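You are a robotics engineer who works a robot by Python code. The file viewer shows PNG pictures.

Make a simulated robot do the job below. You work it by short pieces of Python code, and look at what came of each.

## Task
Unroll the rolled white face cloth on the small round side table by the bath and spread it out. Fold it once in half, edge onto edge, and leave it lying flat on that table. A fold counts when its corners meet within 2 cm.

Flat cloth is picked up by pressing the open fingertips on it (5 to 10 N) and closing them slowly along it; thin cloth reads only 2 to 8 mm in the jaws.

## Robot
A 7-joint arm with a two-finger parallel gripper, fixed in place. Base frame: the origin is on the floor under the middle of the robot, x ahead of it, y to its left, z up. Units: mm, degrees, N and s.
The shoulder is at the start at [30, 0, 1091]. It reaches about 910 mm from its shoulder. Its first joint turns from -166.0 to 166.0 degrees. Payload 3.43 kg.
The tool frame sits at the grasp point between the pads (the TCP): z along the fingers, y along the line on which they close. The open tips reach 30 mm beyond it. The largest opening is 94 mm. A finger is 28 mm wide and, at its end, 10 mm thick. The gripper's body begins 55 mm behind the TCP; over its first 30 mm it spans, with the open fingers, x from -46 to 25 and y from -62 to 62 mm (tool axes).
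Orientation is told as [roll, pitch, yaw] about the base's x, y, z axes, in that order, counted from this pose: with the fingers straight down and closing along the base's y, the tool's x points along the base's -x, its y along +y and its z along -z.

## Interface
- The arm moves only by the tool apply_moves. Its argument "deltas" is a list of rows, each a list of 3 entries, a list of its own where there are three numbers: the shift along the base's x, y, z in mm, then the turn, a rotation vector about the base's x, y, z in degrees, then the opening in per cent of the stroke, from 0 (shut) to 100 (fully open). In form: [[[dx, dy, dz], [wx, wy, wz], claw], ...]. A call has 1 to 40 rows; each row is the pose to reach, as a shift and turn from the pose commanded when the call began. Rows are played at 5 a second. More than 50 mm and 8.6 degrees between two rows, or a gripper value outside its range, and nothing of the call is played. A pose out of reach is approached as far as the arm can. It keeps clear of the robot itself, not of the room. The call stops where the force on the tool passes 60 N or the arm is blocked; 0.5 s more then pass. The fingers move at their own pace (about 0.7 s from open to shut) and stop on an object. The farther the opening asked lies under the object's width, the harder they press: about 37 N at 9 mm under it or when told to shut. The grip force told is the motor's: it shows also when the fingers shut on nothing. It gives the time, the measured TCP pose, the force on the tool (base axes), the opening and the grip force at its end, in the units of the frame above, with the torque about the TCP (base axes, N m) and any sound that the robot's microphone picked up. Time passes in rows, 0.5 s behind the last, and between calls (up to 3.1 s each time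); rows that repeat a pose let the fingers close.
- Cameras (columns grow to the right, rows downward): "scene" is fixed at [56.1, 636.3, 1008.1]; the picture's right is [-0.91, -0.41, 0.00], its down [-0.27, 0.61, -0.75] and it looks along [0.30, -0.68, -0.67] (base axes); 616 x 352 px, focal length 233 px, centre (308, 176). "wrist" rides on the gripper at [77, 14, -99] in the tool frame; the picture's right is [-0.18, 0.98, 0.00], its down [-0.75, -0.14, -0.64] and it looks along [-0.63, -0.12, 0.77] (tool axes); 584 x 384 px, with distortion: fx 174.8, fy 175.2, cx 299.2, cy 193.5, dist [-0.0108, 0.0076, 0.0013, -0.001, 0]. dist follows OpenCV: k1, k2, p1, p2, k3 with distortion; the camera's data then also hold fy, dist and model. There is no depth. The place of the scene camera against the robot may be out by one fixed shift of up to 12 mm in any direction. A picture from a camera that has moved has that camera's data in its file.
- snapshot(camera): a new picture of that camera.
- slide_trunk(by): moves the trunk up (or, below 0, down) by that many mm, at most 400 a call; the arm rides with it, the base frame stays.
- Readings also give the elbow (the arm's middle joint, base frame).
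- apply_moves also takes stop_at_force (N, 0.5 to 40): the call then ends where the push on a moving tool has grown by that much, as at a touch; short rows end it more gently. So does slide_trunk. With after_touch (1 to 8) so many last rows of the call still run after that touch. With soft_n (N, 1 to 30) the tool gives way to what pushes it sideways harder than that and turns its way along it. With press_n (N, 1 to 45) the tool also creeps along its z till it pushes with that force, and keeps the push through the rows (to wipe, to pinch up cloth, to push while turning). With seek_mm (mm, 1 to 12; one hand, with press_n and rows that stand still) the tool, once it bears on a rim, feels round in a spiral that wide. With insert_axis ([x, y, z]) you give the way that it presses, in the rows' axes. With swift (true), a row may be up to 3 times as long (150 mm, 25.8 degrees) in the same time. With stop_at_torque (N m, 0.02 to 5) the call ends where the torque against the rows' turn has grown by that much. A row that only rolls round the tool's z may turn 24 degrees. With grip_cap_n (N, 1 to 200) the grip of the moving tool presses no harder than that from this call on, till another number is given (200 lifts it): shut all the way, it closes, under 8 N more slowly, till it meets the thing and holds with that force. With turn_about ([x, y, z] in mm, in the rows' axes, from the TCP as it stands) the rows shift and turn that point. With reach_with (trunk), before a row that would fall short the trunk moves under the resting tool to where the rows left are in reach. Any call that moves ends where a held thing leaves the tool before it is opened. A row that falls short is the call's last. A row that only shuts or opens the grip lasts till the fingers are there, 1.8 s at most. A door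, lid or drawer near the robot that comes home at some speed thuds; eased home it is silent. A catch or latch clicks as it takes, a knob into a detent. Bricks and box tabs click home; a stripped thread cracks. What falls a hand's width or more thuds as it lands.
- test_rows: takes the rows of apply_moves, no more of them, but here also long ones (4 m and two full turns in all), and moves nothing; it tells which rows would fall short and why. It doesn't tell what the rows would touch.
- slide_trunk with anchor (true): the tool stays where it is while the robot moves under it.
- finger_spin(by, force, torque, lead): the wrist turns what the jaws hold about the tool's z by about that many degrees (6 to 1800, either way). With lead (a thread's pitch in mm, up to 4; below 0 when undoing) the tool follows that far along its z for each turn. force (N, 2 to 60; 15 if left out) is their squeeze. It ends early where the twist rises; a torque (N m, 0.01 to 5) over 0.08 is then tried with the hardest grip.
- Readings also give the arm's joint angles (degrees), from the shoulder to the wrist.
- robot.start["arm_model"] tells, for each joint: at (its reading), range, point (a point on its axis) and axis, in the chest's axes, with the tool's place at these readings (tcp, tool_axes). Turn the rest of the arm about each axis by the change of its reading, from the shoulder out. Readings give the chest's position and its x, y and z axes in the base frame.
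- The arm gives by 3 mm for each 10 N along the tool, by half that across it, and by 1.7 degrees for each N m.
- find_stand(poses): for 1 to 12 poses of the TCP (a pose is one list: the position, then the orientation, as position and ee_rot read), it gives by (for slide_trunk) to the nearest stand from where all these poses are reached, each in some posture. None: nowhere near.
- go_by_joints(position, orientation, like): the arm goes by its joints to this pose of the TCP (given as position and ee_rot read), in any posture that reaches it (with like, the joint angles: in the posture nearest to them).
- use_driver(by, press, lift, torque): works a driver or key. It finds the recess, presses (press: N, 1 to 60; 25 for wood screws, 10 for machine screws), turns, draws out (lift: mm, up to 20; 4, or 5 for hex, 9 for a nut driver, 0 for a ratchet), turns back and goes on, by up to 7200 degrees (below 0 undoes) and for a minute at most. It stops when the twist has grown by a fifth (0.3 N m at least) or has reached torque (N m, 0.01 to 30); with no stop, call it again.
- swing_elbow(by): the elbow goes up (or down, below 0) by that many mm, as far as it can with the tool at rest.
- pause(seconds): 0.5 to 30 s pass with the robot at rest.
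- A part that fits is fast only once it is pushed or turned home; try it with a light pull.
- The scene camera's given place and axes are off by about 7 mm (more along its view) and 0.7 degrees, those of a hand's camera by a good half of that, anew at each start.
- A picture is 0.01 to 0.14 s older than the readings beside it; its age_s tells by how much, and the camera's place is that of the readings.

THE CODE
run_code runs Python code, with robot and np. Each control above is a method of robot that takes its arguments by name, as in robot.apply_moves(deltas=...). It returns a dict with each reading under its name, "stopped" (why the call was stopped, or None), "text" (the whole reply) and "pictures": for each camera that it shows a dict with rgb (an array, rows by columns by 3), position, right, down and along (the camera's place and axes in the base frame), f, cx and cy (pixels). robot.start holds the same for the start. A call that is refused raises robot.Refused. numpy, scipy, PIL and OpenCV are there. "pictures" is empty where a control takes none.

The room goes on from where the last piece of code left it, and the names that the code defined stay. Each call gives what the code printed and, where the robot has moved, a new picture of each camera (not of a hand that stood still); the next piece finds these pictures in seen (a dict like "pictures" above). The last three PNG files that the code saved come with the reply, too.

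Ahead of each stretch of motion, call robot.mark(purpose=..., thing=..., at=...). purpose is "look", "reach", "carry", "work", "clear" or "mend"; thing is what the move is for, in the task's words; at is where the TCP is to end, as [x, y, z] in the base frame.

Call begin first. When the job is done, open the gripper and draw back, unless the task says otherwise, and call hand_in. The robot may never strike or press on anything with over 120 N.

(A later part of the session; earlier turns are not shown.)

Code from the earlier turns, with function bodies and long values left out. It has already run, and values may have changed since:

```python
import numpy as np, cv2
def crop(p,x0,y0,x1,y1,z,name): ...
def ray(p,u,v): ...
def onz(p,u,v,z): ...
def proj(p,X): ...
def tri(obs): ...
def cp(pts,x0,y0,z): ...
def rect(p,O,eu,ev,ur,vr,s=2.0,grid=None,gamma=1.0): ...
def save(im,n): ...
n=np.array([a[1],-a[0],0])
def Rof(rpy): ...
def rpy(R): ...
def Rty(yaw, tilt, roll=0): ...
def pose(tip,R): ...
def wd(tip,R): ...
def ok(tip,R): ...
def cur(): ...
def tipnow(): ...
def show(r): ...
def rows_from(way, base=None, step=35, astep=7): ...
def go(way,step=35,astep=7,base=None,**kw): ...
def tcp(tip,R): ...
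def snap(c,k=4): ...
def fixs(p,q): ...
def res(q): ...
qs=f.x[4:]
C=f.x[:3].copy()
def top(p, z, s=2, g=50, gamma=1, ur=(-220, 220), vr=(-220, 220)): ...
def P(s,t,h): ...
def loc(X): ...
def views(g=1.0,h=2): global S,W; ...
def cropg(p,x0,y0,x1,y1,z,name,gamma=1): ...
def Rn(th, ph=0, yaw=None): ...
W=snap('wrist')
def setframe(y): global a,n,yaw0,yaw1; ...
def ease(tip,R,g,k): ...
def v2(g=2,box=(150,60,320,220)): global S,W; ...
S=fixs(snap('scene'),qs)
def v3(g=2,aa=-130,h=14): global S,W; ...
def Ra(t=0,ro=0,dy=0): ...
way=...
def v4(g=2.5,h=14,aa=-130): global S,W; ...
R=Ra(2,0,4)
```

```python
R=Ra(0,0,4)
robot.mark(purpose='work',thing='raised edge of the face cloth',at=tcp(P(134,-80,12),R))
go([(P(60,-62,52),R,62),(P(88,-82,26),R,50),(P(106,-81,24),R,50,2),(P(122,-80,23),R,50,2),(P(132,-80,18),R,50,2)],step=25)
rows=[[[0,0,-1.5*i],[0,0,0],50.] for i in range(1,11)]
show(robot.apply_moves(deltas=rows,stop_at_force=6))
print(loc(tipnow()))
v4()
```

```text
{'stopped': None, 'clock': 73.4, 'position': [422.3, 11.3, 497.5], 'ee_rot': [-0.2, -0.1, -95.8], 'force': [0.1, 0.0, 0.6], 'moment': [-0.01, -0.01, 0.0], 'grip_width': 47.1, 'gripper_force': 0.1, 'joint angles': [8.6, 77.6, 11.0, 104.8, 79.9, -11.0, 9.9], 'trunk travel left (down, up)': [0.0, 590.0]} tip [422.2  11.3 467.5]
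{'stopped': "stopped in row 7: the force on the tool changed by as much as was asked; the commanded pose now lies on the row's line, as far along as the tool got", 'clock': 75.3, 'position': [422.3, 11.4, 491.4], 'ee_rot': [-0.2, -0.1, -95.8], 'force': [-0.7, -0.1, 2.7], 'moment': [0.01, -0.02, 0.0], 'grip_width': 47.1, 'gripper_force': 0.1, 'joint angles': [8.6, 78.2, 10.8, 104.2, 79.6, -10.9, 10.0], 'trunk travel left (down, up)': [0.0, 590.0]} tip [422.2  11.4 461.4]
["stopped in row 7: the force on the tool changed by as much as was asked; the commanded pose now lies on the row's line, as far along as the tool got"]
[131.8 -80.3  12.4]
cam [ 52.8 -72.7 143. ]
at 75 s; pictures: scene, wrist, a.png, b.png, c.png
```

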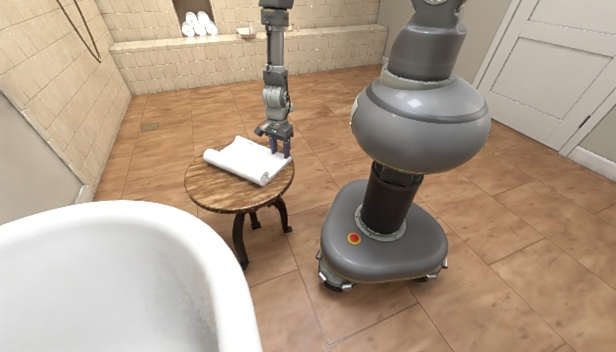

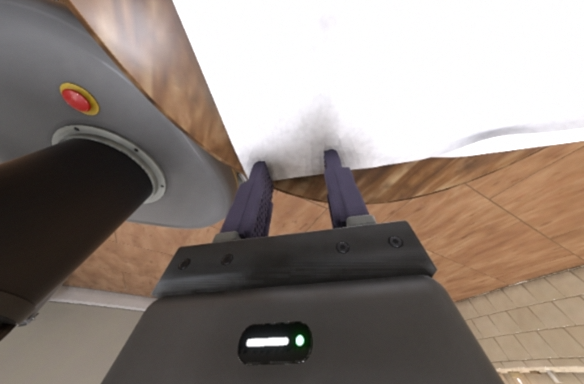

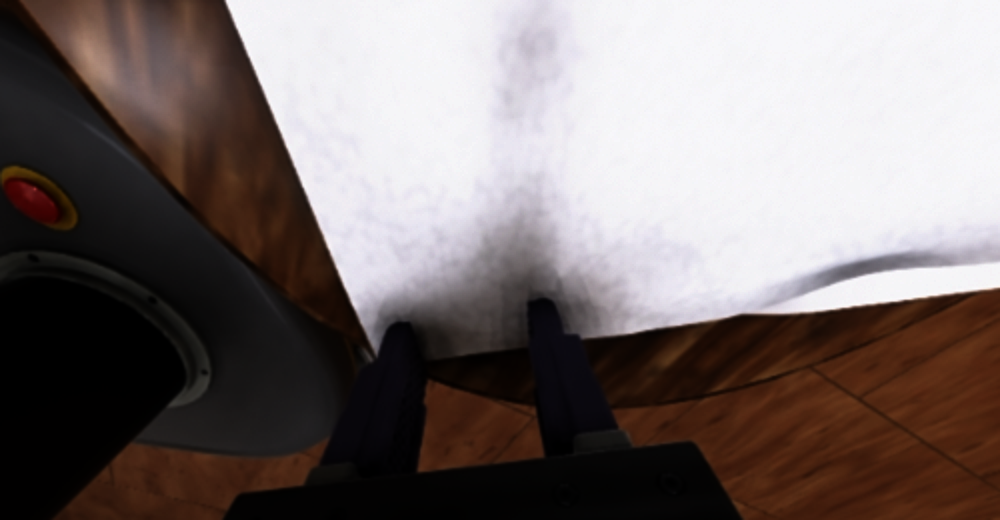

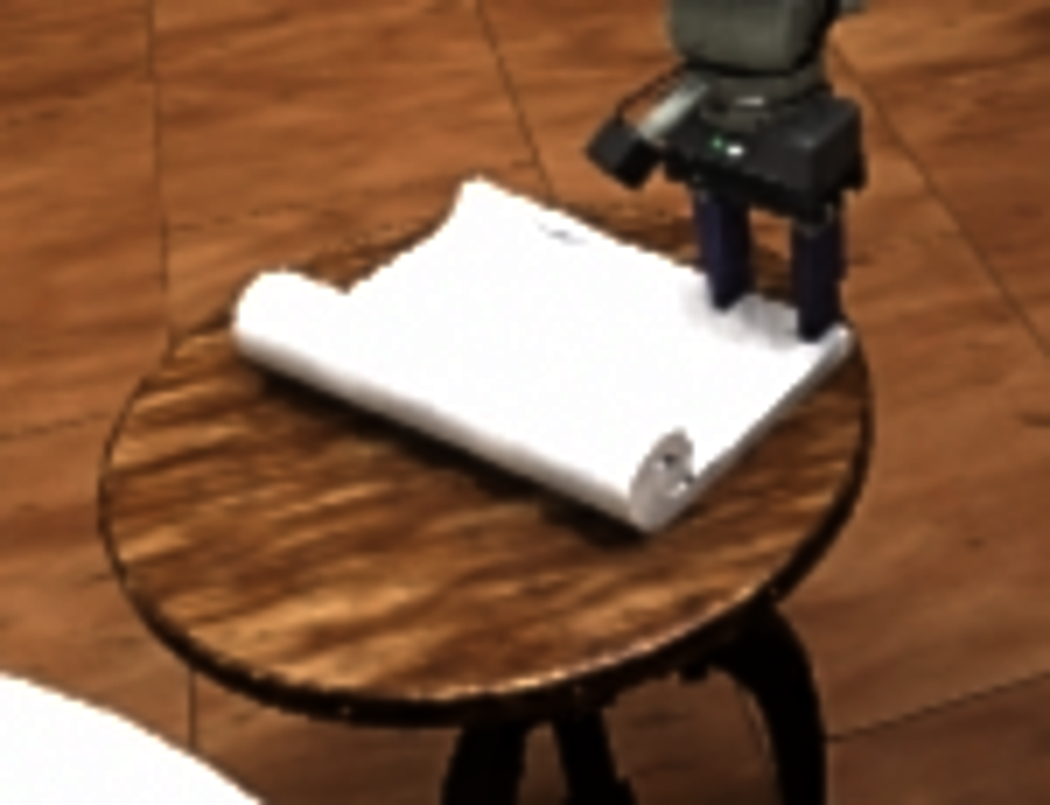

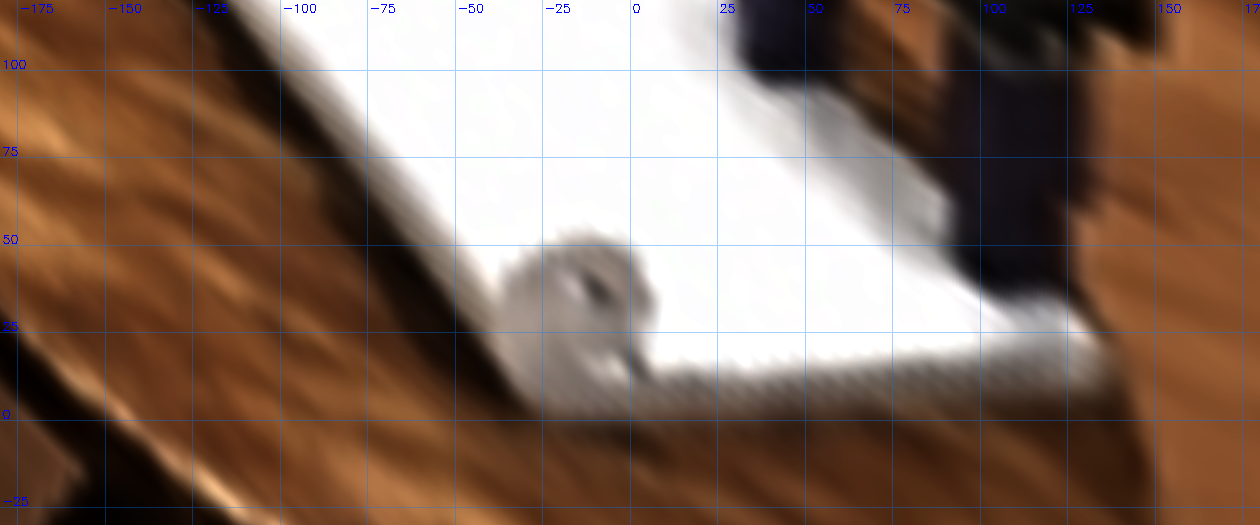

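```python
show(robot.apply_moves(deltas=[[[0,0,-2.],[0,0,0],50.]]))
show(robot.pause(seconds=5))
robot.mark(purpose='reach',thing='raised edge of the face cloth',at=tcp(P(84,40,58),R))
go([(P(131,-80,40),R,50,2),(P(120,-60,60),R,50),(P(84,40,58),R,50)],step=30)
v4()
save(top(W,C[2]+14,s=2.5,g=25,gamma=2.5),'b.png')
```

```text
{'stopped': None, 'clock': 75.8, 'position': [422.2, 11.3, 491.1], 'ee_rot': [-0.1, -0.1, -95.7], 'force': [0.0, 1.0, 5.9], 'moment': [0.04, -0.04, 0.01], 'grip_width': 47.1, 'gripper_force': 0.1, 'joint angles': [8.8, 78.3, 11.0, 104.2, 78.9, -11.0, 10.5], 'trunk travel left (down, up)': [0.0, 590.0]} tip [422.1  11.3 461.1]
{'stopped': None, 'clock': 80.8, 'position': [422.2, 11.3, 491.1], 'ee_rot': [-0.1, 0.0, -95.8], 'force': [-0.7, 1.6, 4.9], 'moment': [0.06, -0.03, -0.01], 'grip_width': 47.1, 'gripper_force': 0.0, 'joint angles': [8.9, 78.3, 11.1, 104.2, 78.7, -11.1, 10.7], 'trunk travel left (down, up)': [0.0, 590.0]} tip [422.1  11.3 461.1]
['mean force: [0.47, 1.22, 5.72]']
{'stopped': None, 'clock': 82.9, 'position': [548.2, 36.4, 535.5], 'ee_rot': [-0.4, -0.1, -95.8], 'force': [0.5, 0.6, -0.6], 'moment': [-0.03, 0.01, 0.01], 'grip_width': 47.1, 'gripper_force': 0.1, 'joint angles': [17.3, 82.8, 31.5, 81.6, 115.7, -35.4, -37.5], 'trunk travel left (down, up)': [0.0, 590.0]} tip [548.   36.4 505.5]
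cam [  5.9  48.9 184.9]
at 83 s; pictures: scene, wrist, a.png, c.png, b.png
```

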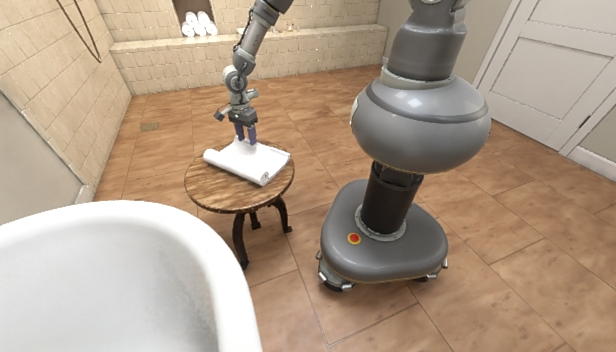

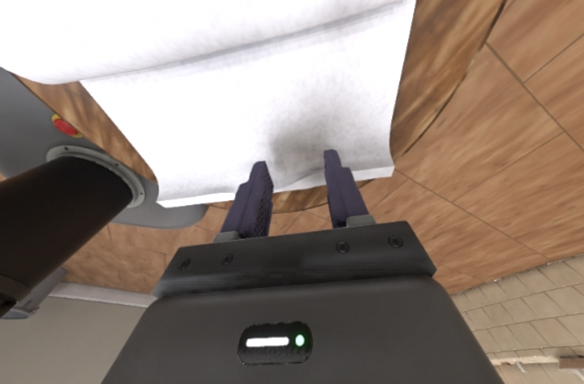

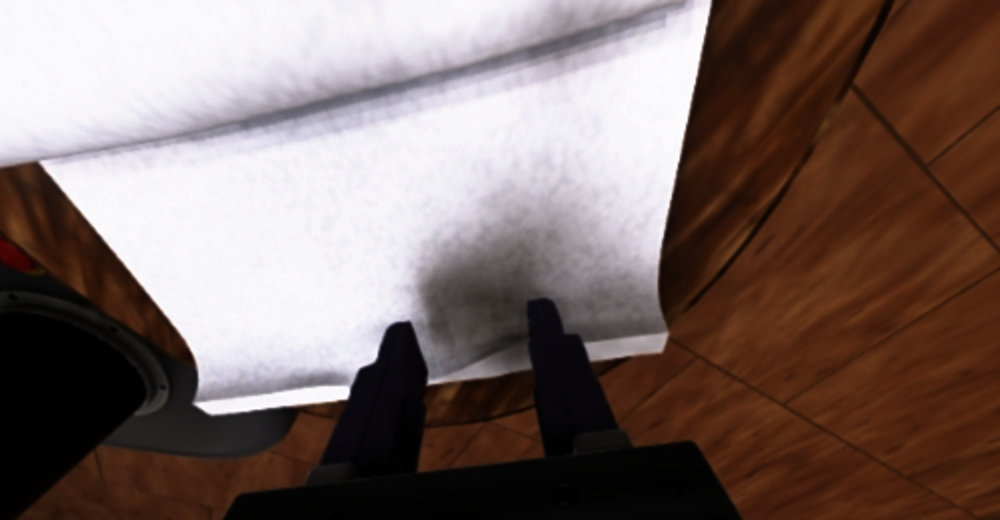

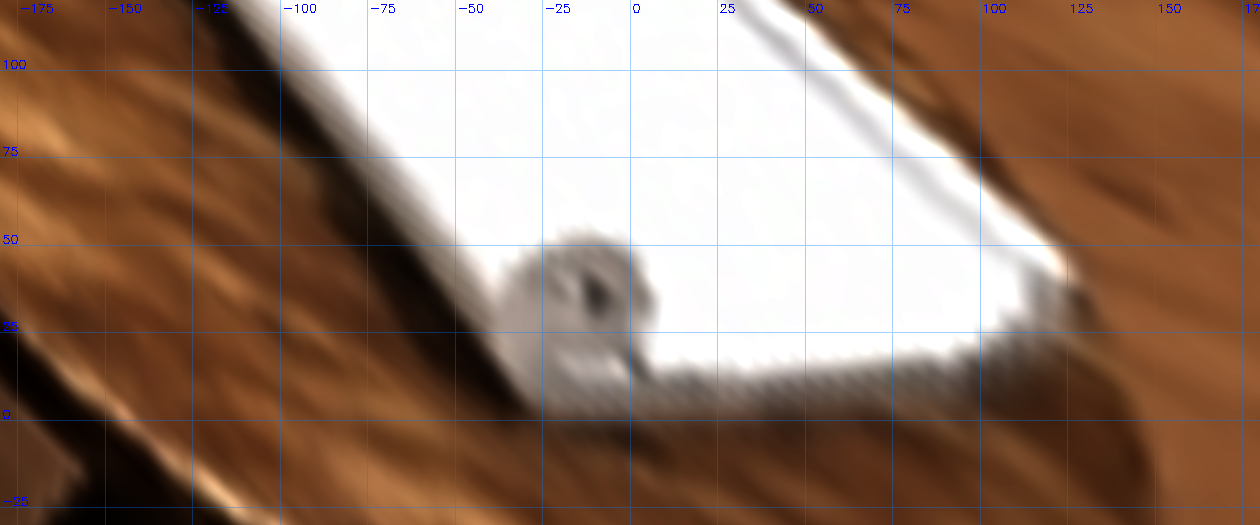

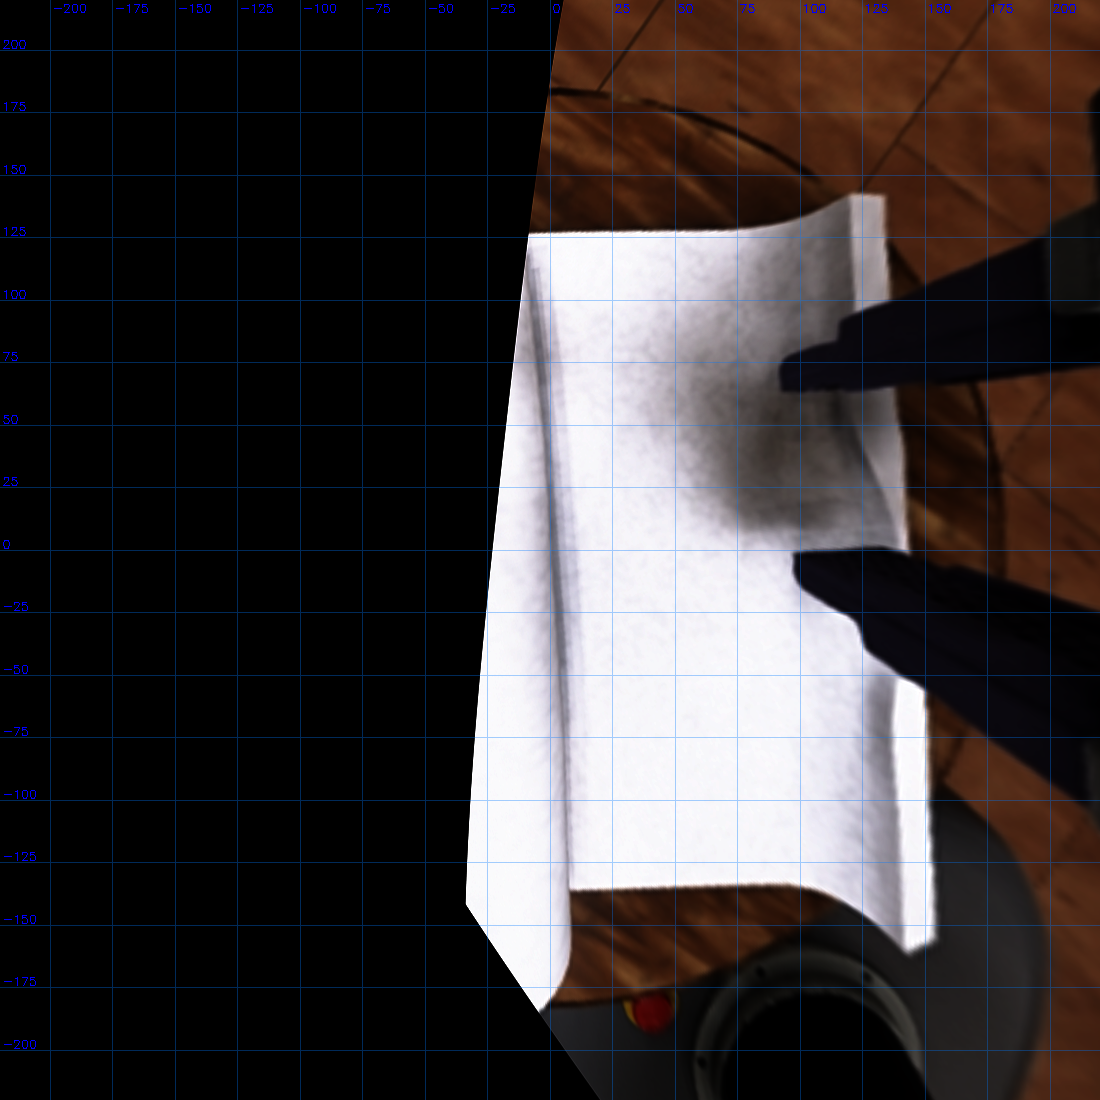

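```python
import time
R=Ra(0,0,4)
robot.mark(purpose='work',thing='raised edge of the face cloth',at=tcp(P(121,80,12),R))
go([(P(76,78,28),R,50,3),(P(96,79,24),R,50,2),(P(111,80,23),R,50,2),(P(121,80,18),R,50,2),(P(121,80,11),R,50,3)],step=25)
t0=time.time()
show(robot.pause(seconds=30));print(time.time()-t0)
show(robot.pause(seconds=25))
v4()
```

```text
{'stopped': None, 'clock': 85.6, 'position': [580.9, -4.3, 491.3], 'ee_rot': [0.3, -0.3, -96.2], 'force': [-0.4, -0.5, 6.2], 'moment': [0.04, 0.09, 0.01], 'grip_width': 46.8, 'gripper_force': 0.2, 'joint angles': [20.0, 91.8, 33.7, 67.5, 116.8, -38.7, -48.2], 'trunk travel left (down, up)': [0.0, 590.0]} tip [581.   -4.5 461.3]
{'stopped': None, 'clock': 115.6, 'position': [580.9, -4.3, 491.3], 'ee_rot': [0.3, -0.3, -96.2], 'force': [-0.4, 0.6, 5.0], 'moment': [0.03, 0.1, 0.02], 'grip_width': 47.3, 'gripper_force': 0.6, 'joint angles': [20.0, 91.8, 33.8, 67.4, 116.9, -38.7, -48.3], 'trunk travel left (down, up)': [0.0, 590.0]} tip [581.   -4.5 461.3]
['mean force: [-0.98, 0.32, 5.87]']
36.62030839920044
{'stopped': None, 'clock': 140.6, 'position': [580.9, -4.3, 491.3], 'ee_rot': [0.3, -0.3, -96.2], 'force': [-1.2, -0.4, 6.3], 'moment': [0.05, 0.11, 0.0], 'grip_width': 47.3, 'gripper_force': 0.1, 'joint angles': [20.0, 91.8, 33.8, 67.4, 116.9, -38.7, -48.3], 'trunk travel left (down, up)': [0.0, 590.0]} tip [581.   -4.5 461.3]
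['mean force: [-0.92, 0.35, 5.83]']
cam [ 40.9  87.4 141.9]
at 141 s; pictures: scene, wrist, a.png, b.png, c.png
```

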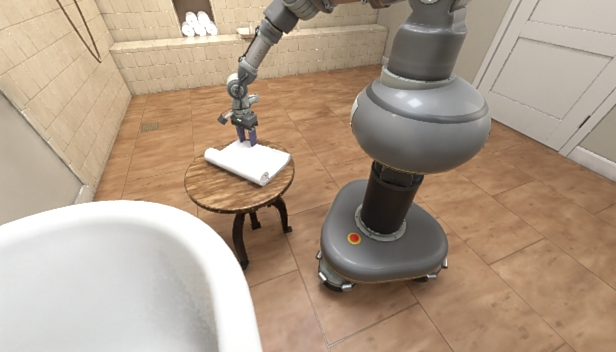

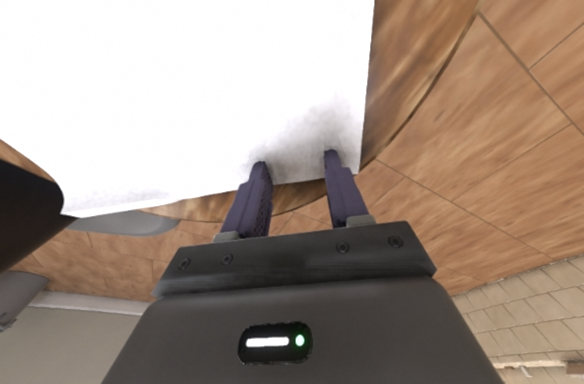

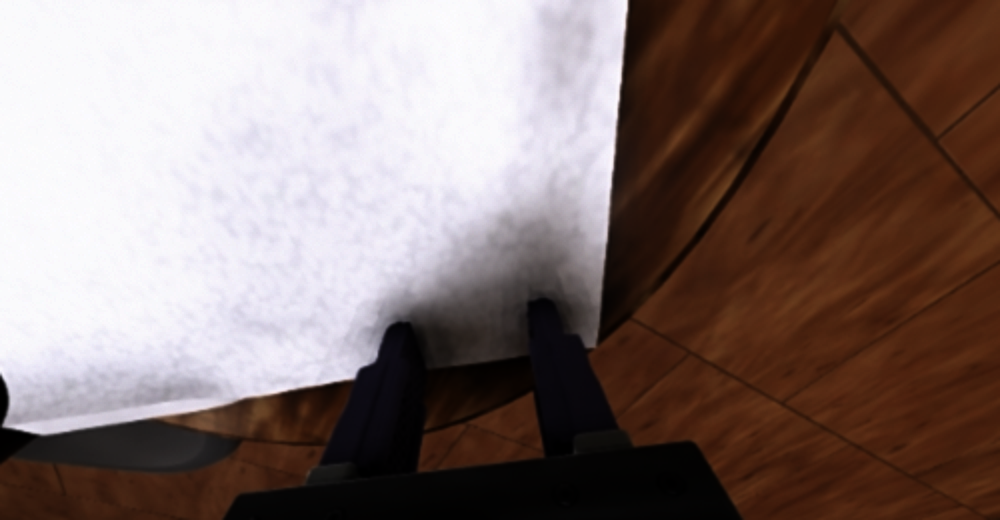

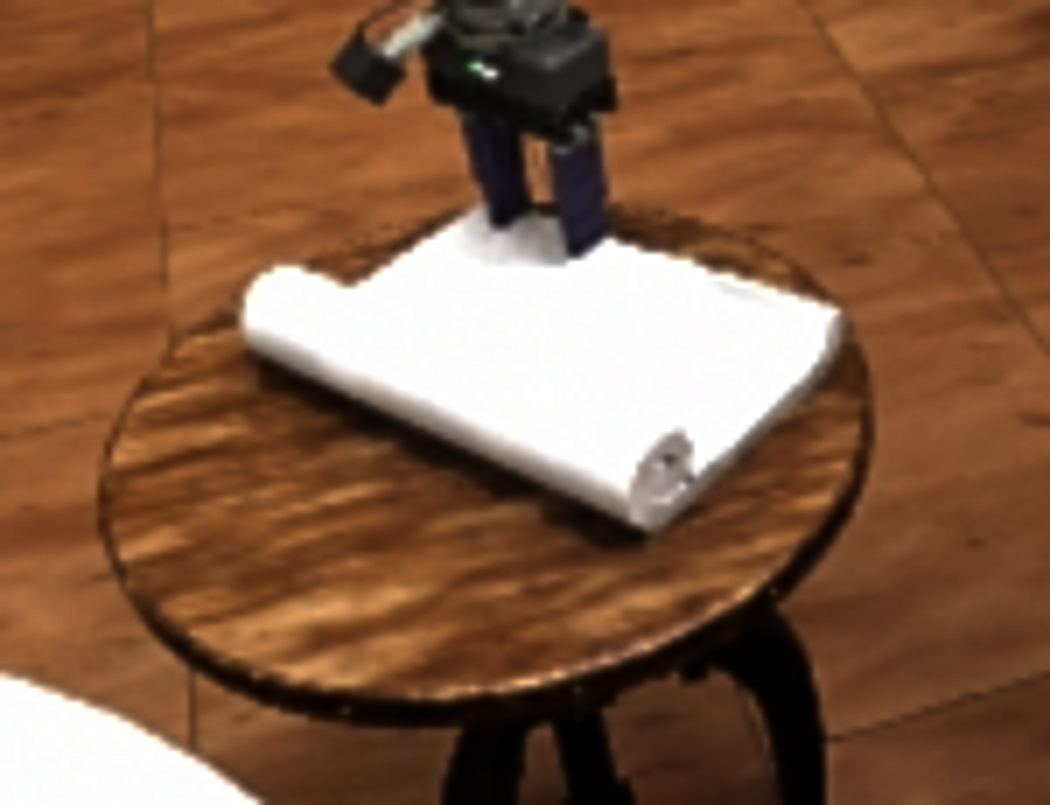

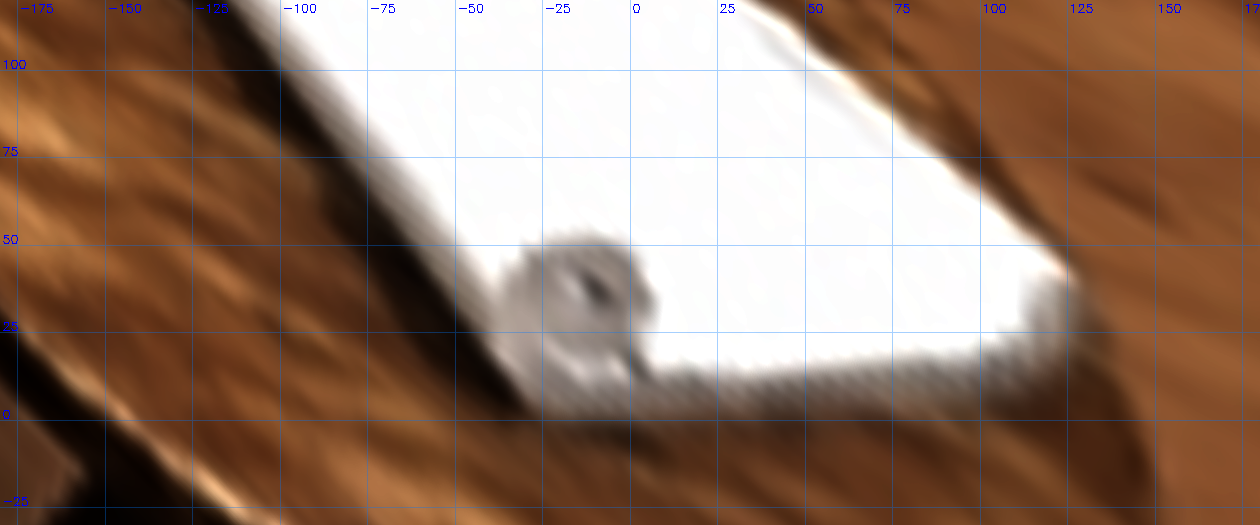

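```python
R=Ra(0,0,4)
robot.mark(purpose='reach',thing='curled end of the face cloth',at=tcp(P(50,-2,70),R))
go([(P(121,80,38),R,50,2),(P(110,65,60),R,55),(P(50,-2,70),R,100)],step=30)
v4()
save(top(W,C[2]+14,s=2.5,g=25,gamma=2.5),'b.png')
```

```text
{'stopped': None, 'clock': 142.6, 'position': [513.7, 77.1, 549.6], 'ee_rot': [0.1, -0.2, -96.0], 'force': [-0.6, -0.4, 0.7], 'moment': [-0.02, -0.01, -0.02], 'grip_width': 94.1, 'gripper_force': 0.0, 'joint angles': [12.0, 77.5, 28.3, 91.3, 112.7, -30.3, -25.2], 'trunk travel left (down, up)': [0.0, 590.0]} tip [513.7  77.  519.6]
cam [-29.    6.1 198.6]
at 143 s; pictures: scene, wrist, a.png, c.png, b.png
```

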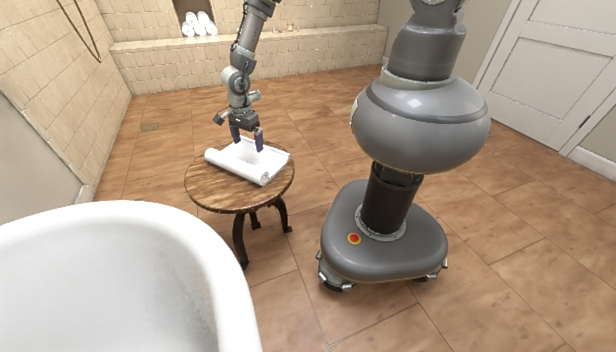

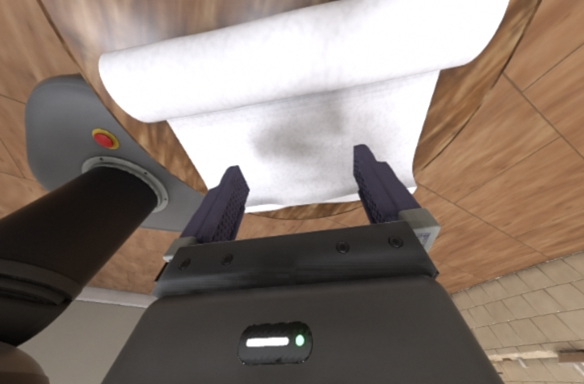

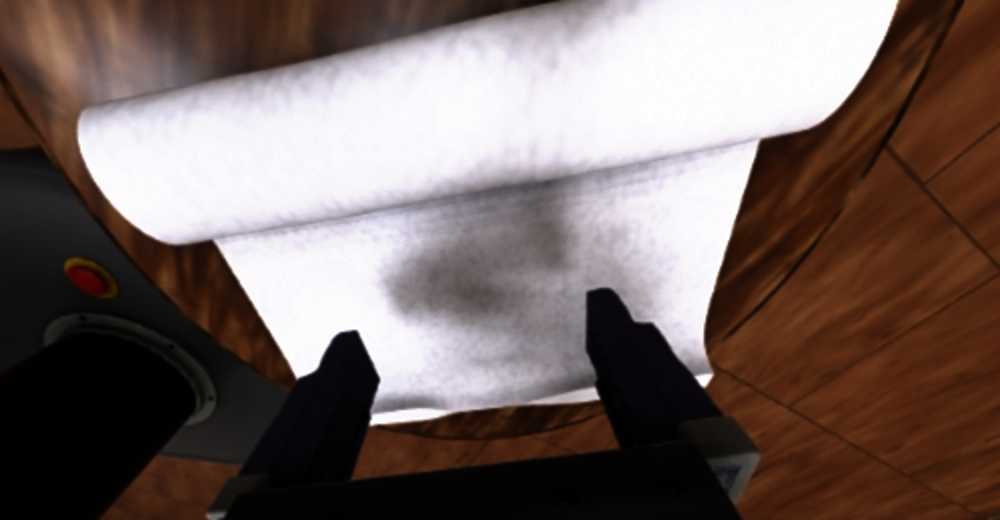

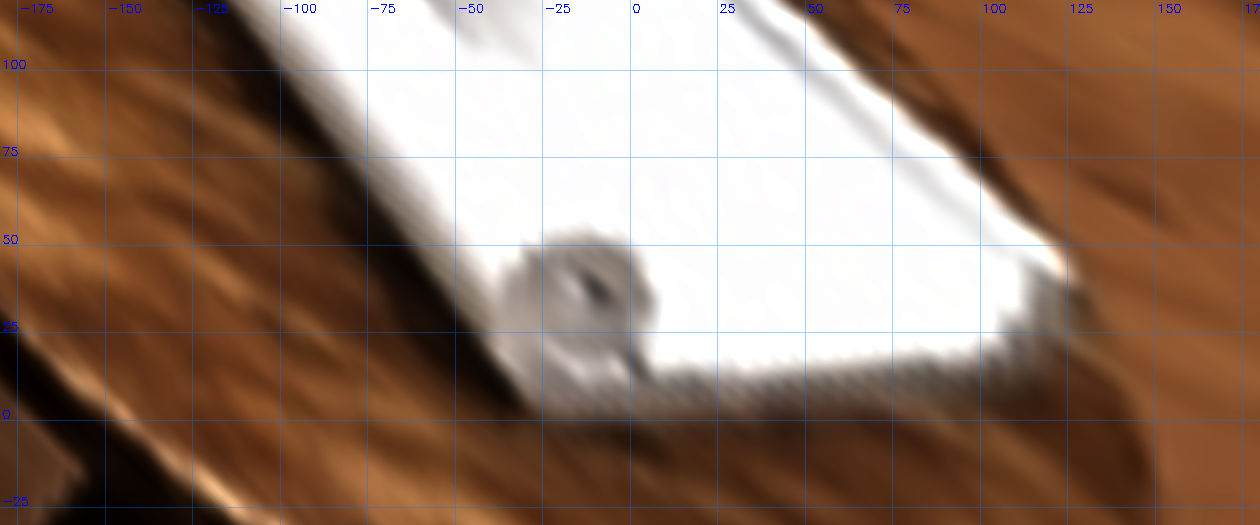

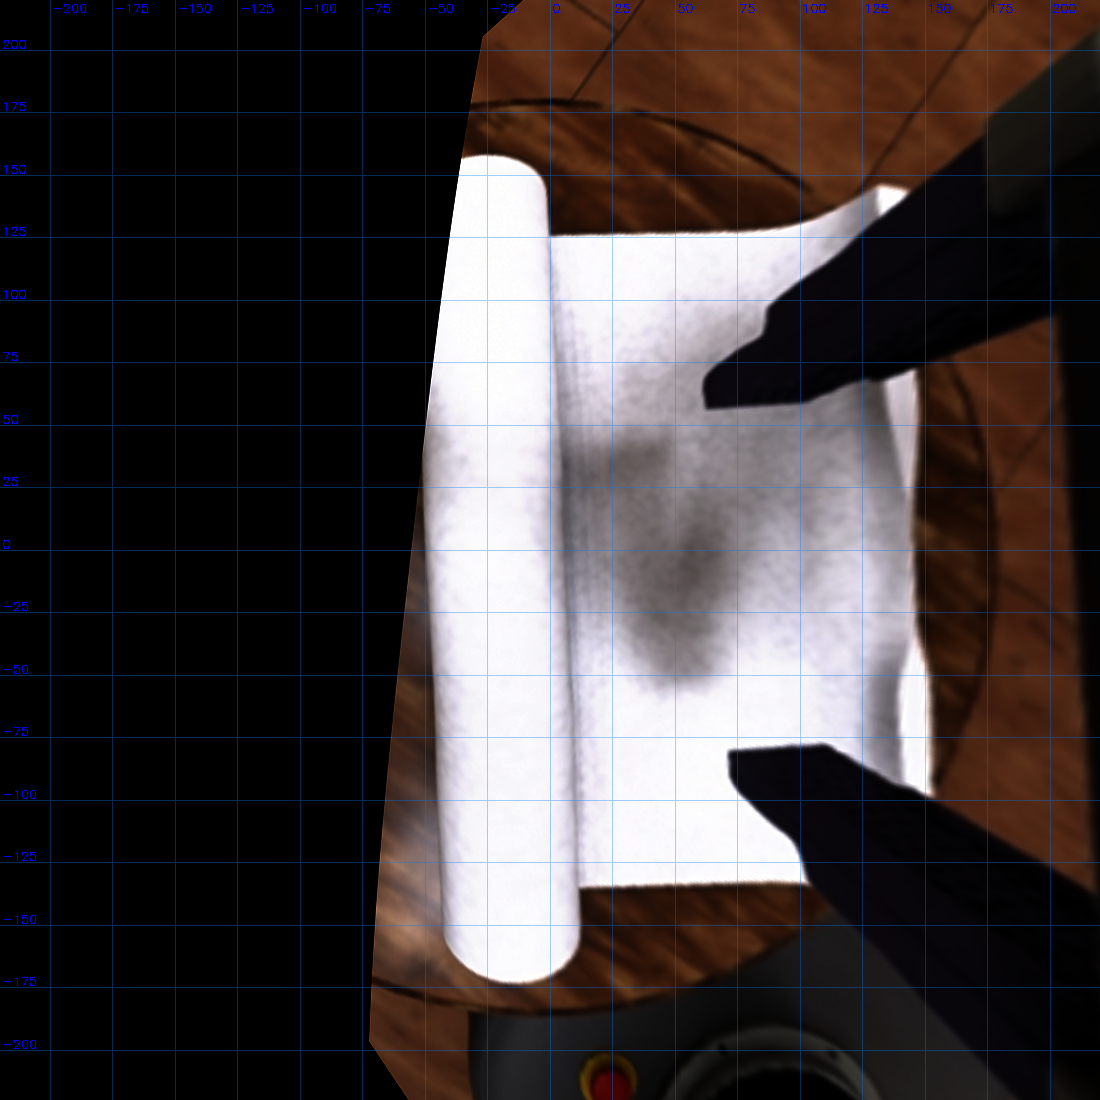

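```python
import matplotlib
print(matplotlib.__version__)
```

```text
Traceback (most recent call last):
  File "code35", line 2, in <module>
    import matplotlib
ModuleNotFoundError: No module named 'matplotlib'
at 143 s; pictures: none, as the robot has not moved
```

```python
import importlib.util,os
for m in ('numba','matplotlib','scipy'): print(m,importlib.util.find_spec(m) is not None)
print(os.cpu_count())
```

```text
numba False
matplotlib False
scipy True
2
at 143 s; pictures: none, as the robot has not moved
```

```python
class Chain:
    def __init__(s,mu,N=15,L=275.,ky=1/31.,My=1300.):
        s.mu=np.array(mu,float)[:,None];s.B=len(mu);s.N=N;s.l=L/(N-1)
        l=s.l;sv=np.arange(1,N-1)*l
        r=np.sqrt(32**2-(32**2-12**2)*sv/L)
        s.tr=np.tile(l/r,(s.B,1));s.ty=l*ky;s.k=My/l/s.ty   # force unit: weight of one inner node
        s.w=np.ones(N);s.w[[0,-1]]=.5
        ang=np.concatenate([[0],np.cumsum(l/r)])-0.7
        x=np.concatenate([[[0,0]],np.cumsum(l*np.stack([np.cos(ang),np.sin(ang)],1),0)])
        x[:,1]+=7-x[:,1].min()
        s.x=np.tile(x,(s.B,1,1));s.v=np.zeros_like(s.x);s.anch=s.x[...,0].copy();s.g=None
        s.pairs=np.abs(np.arange(N)[:,None]-np.arange(N-1)[None]-0.5)>2
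    def step(s,dt,pin=None):
        x=s.x;e=x[:,1:]-x[:,:-1];d=np.sqrt((e*e).sum(-1));t=e/d[...,None]
        F=np.zeros_like(x);dv=((s.v[:,1:]-s.v[:,:-1])*t).sum(-1)
        f=(60*(d-s.l)+0.02*dv)[...,None]*t;F[:,:-1]+=f;F[:,1:]-=f
        th=np.arctan2(t[:,:-1,0]*t[:,1:,1]-t[:,:-1,1]*t[:,1:,0],(t[:,:-1]*t[:,1:]).sum(-1))
        s.tr=np.clip(s.tr,th-s.ty,th+s.ty);M=s.k*(th-s.tr);s.th=th
        nn=np.stack([-t[...,1],t[...,0]],-1)/d[...,None]
        a_=M[...,None]*nn[:,:-1];b_=M[...,None]*nn[:,1:]
        F[:,:-2]-=a_;F[:,2:]-=b_;F[:,1:-1]+=a_+b_
        F[...,1]-=s.w
        Nn=np.maximum(0,20*(7-x[...,1]))
        Nn=np.maximum(0,Nn-0.02*s.v[...,1]*(Nn>0))
        ft=np.clip(-20*(x[...,0]-s.anch),-s.mu*Nn,s.mu*Nn);s.anch=x[...,0]+ft/20
        F[...,0]+=ft;F[...,1]+=Nn
        # self contact, node against segment
        rel=x[:,:,None]-x[:,None,:-1];u=np.clip((rel*t[:,None]).sum(-1)/d[:,None],0,1)
        dd=rel-u[...,None]*e[:,None];dn=np.sqrt((dd*dd).sum(-1))+1e-9
        pen=np.maximum(0,12.5-dn)*s.pairs
        if pen.any():
            nrm=dd/dn[...,None];fn=6*pen
            vr=s.v[:,:,None]-(s.v[:,None,:-1]*(1-u[...,None])+s.v[:,None,1:]*u[...,None]);vt=vr-(vr*nrm).sum(-1)[...,None]*nrm
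            fc=fn[...,None]*(nrm-0.7*vt/np.sqrt((vt*vt).sum(-1)+15**2)[...,None])
            F+=fc.sum(2);F[:,:-1]-=(fc*(1-u[...,None])).sum(1);F[:,1:]-=(fc*u[...,None]).sum(1)
        s.v+=dt*(F*9810/np.maximum(s.w,.7)[:,None]-12*s.v)
        if pin:
            for i,p in pin.items(): s.v[:,i]=(p-x[:,i])/dt
        s.x=x+dt*s.v
    def grab(s,end):
        i,j=(0,1) if end==0 else (s.N-1,s.N-2);s.ij=(i,j);e=s.x[:,j]-s.x[:,i]
        s.g=np.concatenate([s.x[:,j],np.arctan2(e[:,1],e[:,0])[:,None]],1)
    def move(s,x,y,ang,T,dt=5e-4):
        g0=s.g.copy();g1=np.tile([x,y,np.radians(ang)],(s.B,1));K=int(T/dt)
        for k in range(1,K+1):
            g=g0+(g1-g0)*k/K;d=np.stack([np.cos(g[:,2]),np.sin(g[:,2])],1)
            s.step(dt,{s.ij[1]:g[:,:2],s.ij[0]:g[:,:2]-s.l*d})
        s.g=g1
    def rest(s,T,dt=5e-4):
        for k in range(int(T/dt)): s.step(dt)
import copy
def sheet(frames,name,xr=(-220,220),yr=(-10,290),sc=0.7):
    w=int((xr[1]-xr[0])*sc);h=int((yr[1]-yr[0])*sc);B=frames[0].shape[0]
    im=np.full((h*len(frames),w*B,3),255,np.uint8)
    for i,X in enumerate(frames):
        for b in range(B):
            pts=np.stack([(X[b,:,0]-xr[0])*sc+w*b,(yr[1]-X[b,:,1])*sc+h*i],1).astype(np.int32)
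            cv2.line(im,(w*b+4,int(yr[1]*sc)+h*i),(w*b+w-4,int(yr[1]*sc)+h*i),(150,90,0),1)
            cv2.polylines(im,[pts],False,(190,190,230),int(13*sc));cv2.polylines(im,[pts],False,(0,0,0),1)
            for p in pts: cv2.circle(im,tuple(int(q) for q in p),2,(200,0,0),-1)
    save(im,name)
t0=time.time()
c=Chain([0.3,0.5,0.8,1.1]);c.rest(0.3);fr=[c.x.copy()]
c.grab(0);c.move(10,60,-75,0.6);c.move(0,245,-80,1.5);c.move(0,245,-80,0.5);fr.append(c.x.copy());hang0=copy.deepcopy(c)
c.move(74,208,-42,0.6);c.move(10,170,-27,0.6);c.move(-55,105,-22,0.7);fr.append(c.x.copy())
c.move(-92,52,-26,0.5);c.move(-114,19,-32,0.4);c.rest(0.6);fr.append(c.x.copy())
sheet(fr,'a.png');print(time.time()-t0,np.degrees(c.tr[1]).round())
```

```text
9.638383388519287 [-116.   28.   98.   36.   27.   24.   20.   34.   34.   36.   58.   69.
   78.]
at 143 s; pictures: a.png
```

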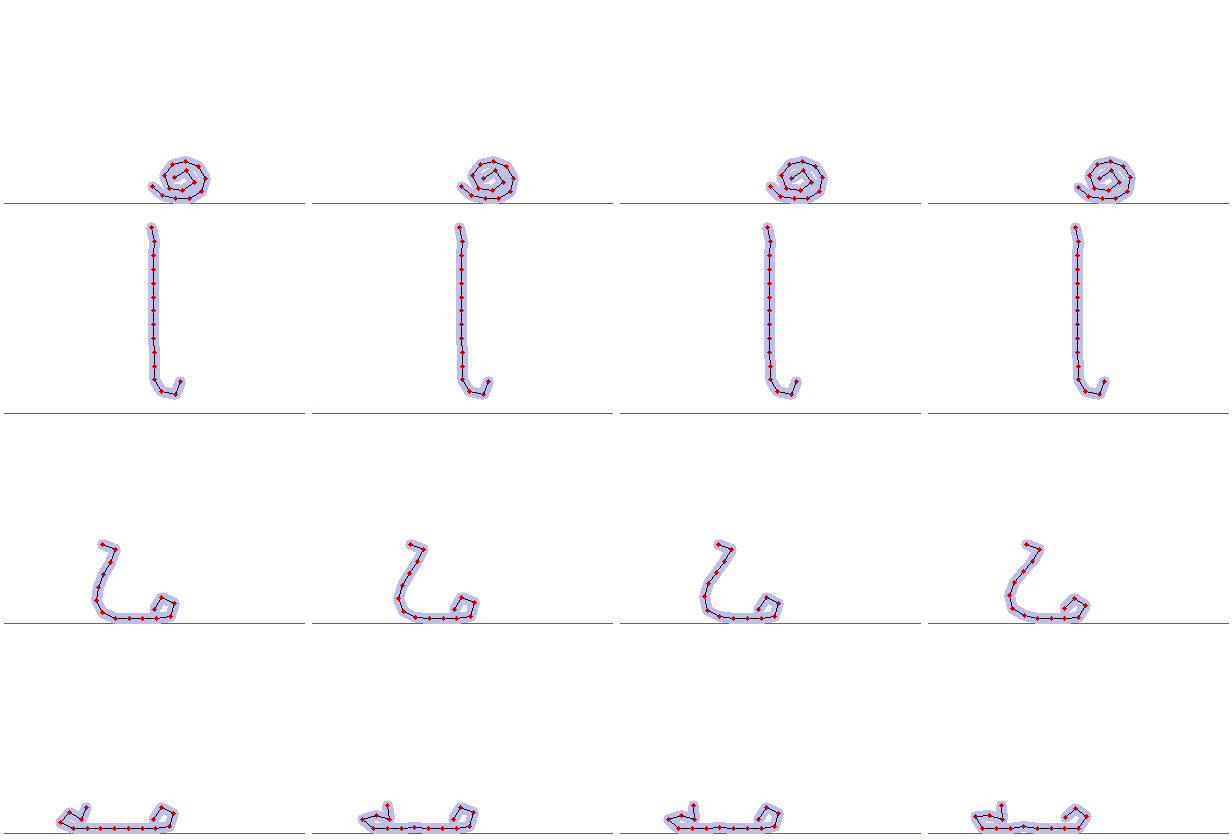

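```python
def mk(mu,N=19,My=1500.,ky=1/31.):
    c=Chain(mu,N=N,L=280.,My=My,ky=ky);l=c.l;sv=np.arange(1,N-1)*l
    r=np.interp(sv,[0,100,180,225,280],[30,27,20,13,10]);c.tr[:]=l/r
    c.tr[:,:int(N*0.68)]=np.minimum(c.tr[:,:int(N*0.68)],c.ty)
    th=np.where(sv>215,l/r,0);ang=np.concatenate([[0],np.cumsum(th)])-np.pi/2
    x=np.concatenate([[[0,0]],np.cumsum(l*np.stack([np.cos(ang),np.sin(ang)],1),0)])+[0,270]
    c.x[:]=x;c.anch=c.x[...,0].copy();c.grab(0);c.move(0,254,-90,0.6);return c
c=mk([0.3,0.5,0.8,1.1]);H=copy.deepcopy(c);fr=[c.x.copy()]
for x_,y_,an in [(20,225,-100),(80,200,-110),(140,180,-120),(200,150,-130),(250,100,-140)]:
    c.move(x_,y_,an,0.8);fr.append(c.x.copy())
sheet(fr,'a.png',xr=(-60,340),sc=0.6);print(np.degrees(c.tr).round())
```

```text
[[18. 20. 23. 22. 19. 20. 19. -1. 11. 15. 15. 13. 27. 63. 62. 76. 99.]
 [18. 20. 23. 22. 19. 20. 19. 18. 15. 10. 14.  6. -1. 57. 62. 76. 99.]
 [18. 20. 23. 22. 19. 20. 20. 20. 16.  9. 14. 10. -1. 36. 62. 76. 99.]
 [18. 20. 23. 22. 19. 20. 20. 20. 16. 10. 14. 10. -1. 37. 62. 76. 99.]]
at 143 s; pictures: a.png
```

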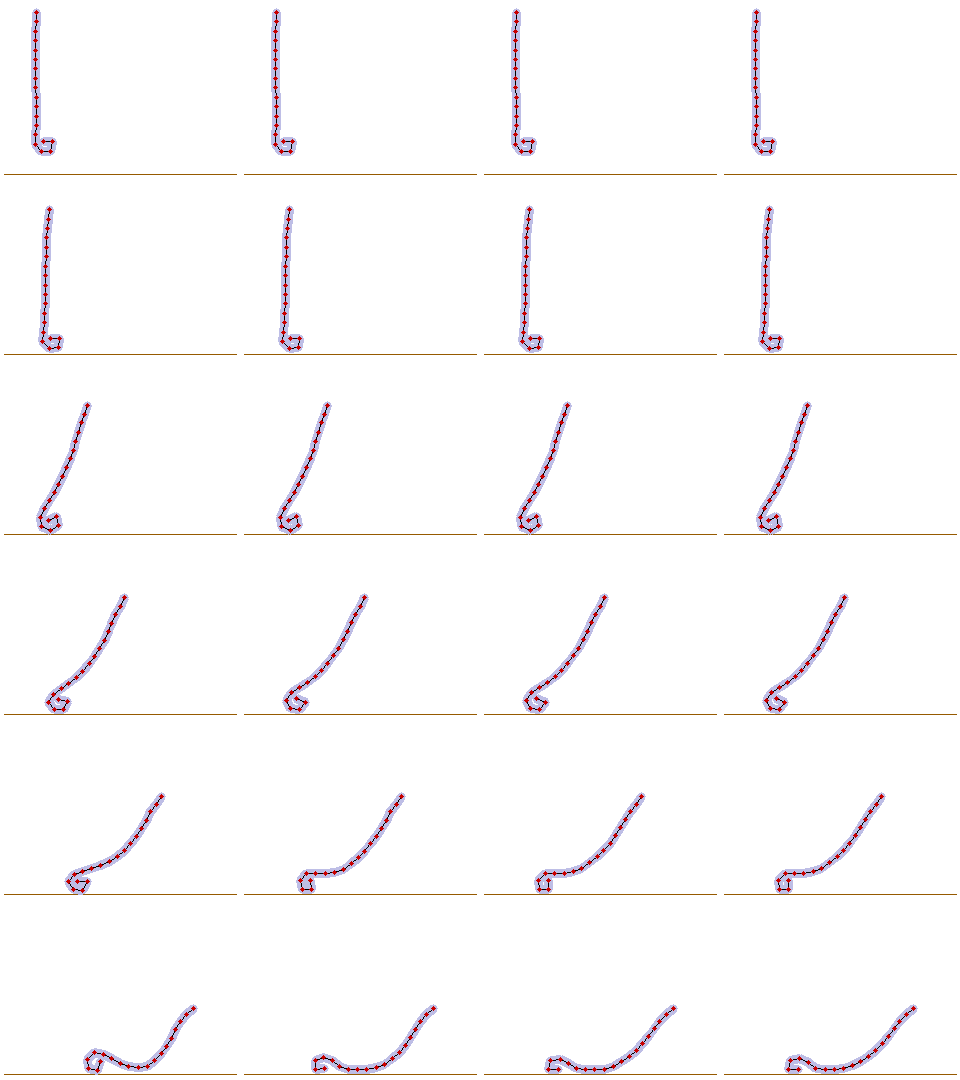

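```python
R=Ra(0,0,2.5)
robot.mark(purpose='work',thing='curled end of the face cloth',at=tcp(P(-70,-6,40),R))
path=[(24,-3,58),(13,-3,49),(5,-3,44),(-5,-3,45),(-15,-4,45),(-25,-4,44.5),(-35,-4,44),(-45,-5,43),(-55,-5,41.5),(-64,-6,40),(-70,-6,39),(-69,-6,43),(-67,-6,48),(-66,-6,55),(-64,-6,68),(-40,-5,72),(-10,-4,66)]
go([(P(*p),R,100) for p in path],step=35)
v4()
save(top(W,C[2]+24,s=2.5,g=25,gamma=2.5),'b.png')
```

```text
{'stopped': None, 'clock': 146.9, 'position': [523.9, 136.9, 543.6], 'ee_rot': [-0.2, 0.3, -97.5], 'force': [-0.1, -0.8, -0.3], 'moment': [-0.04, -0.01, 0.02], 'grip_width': 94.1, 'gripper_force': 0.0, 'joint angles': [6.2, 80.6, 30.8, 84.9, 115.7, -33.7, -23.2], 'trunk travel left (down, up)': [0.0, 590.0]} tip [523.8 137.1 513.6]
cam [-87.1   9.1 194.3]
at 147 s; pictures: scene, wrist, a.png, c.png, b.png
```

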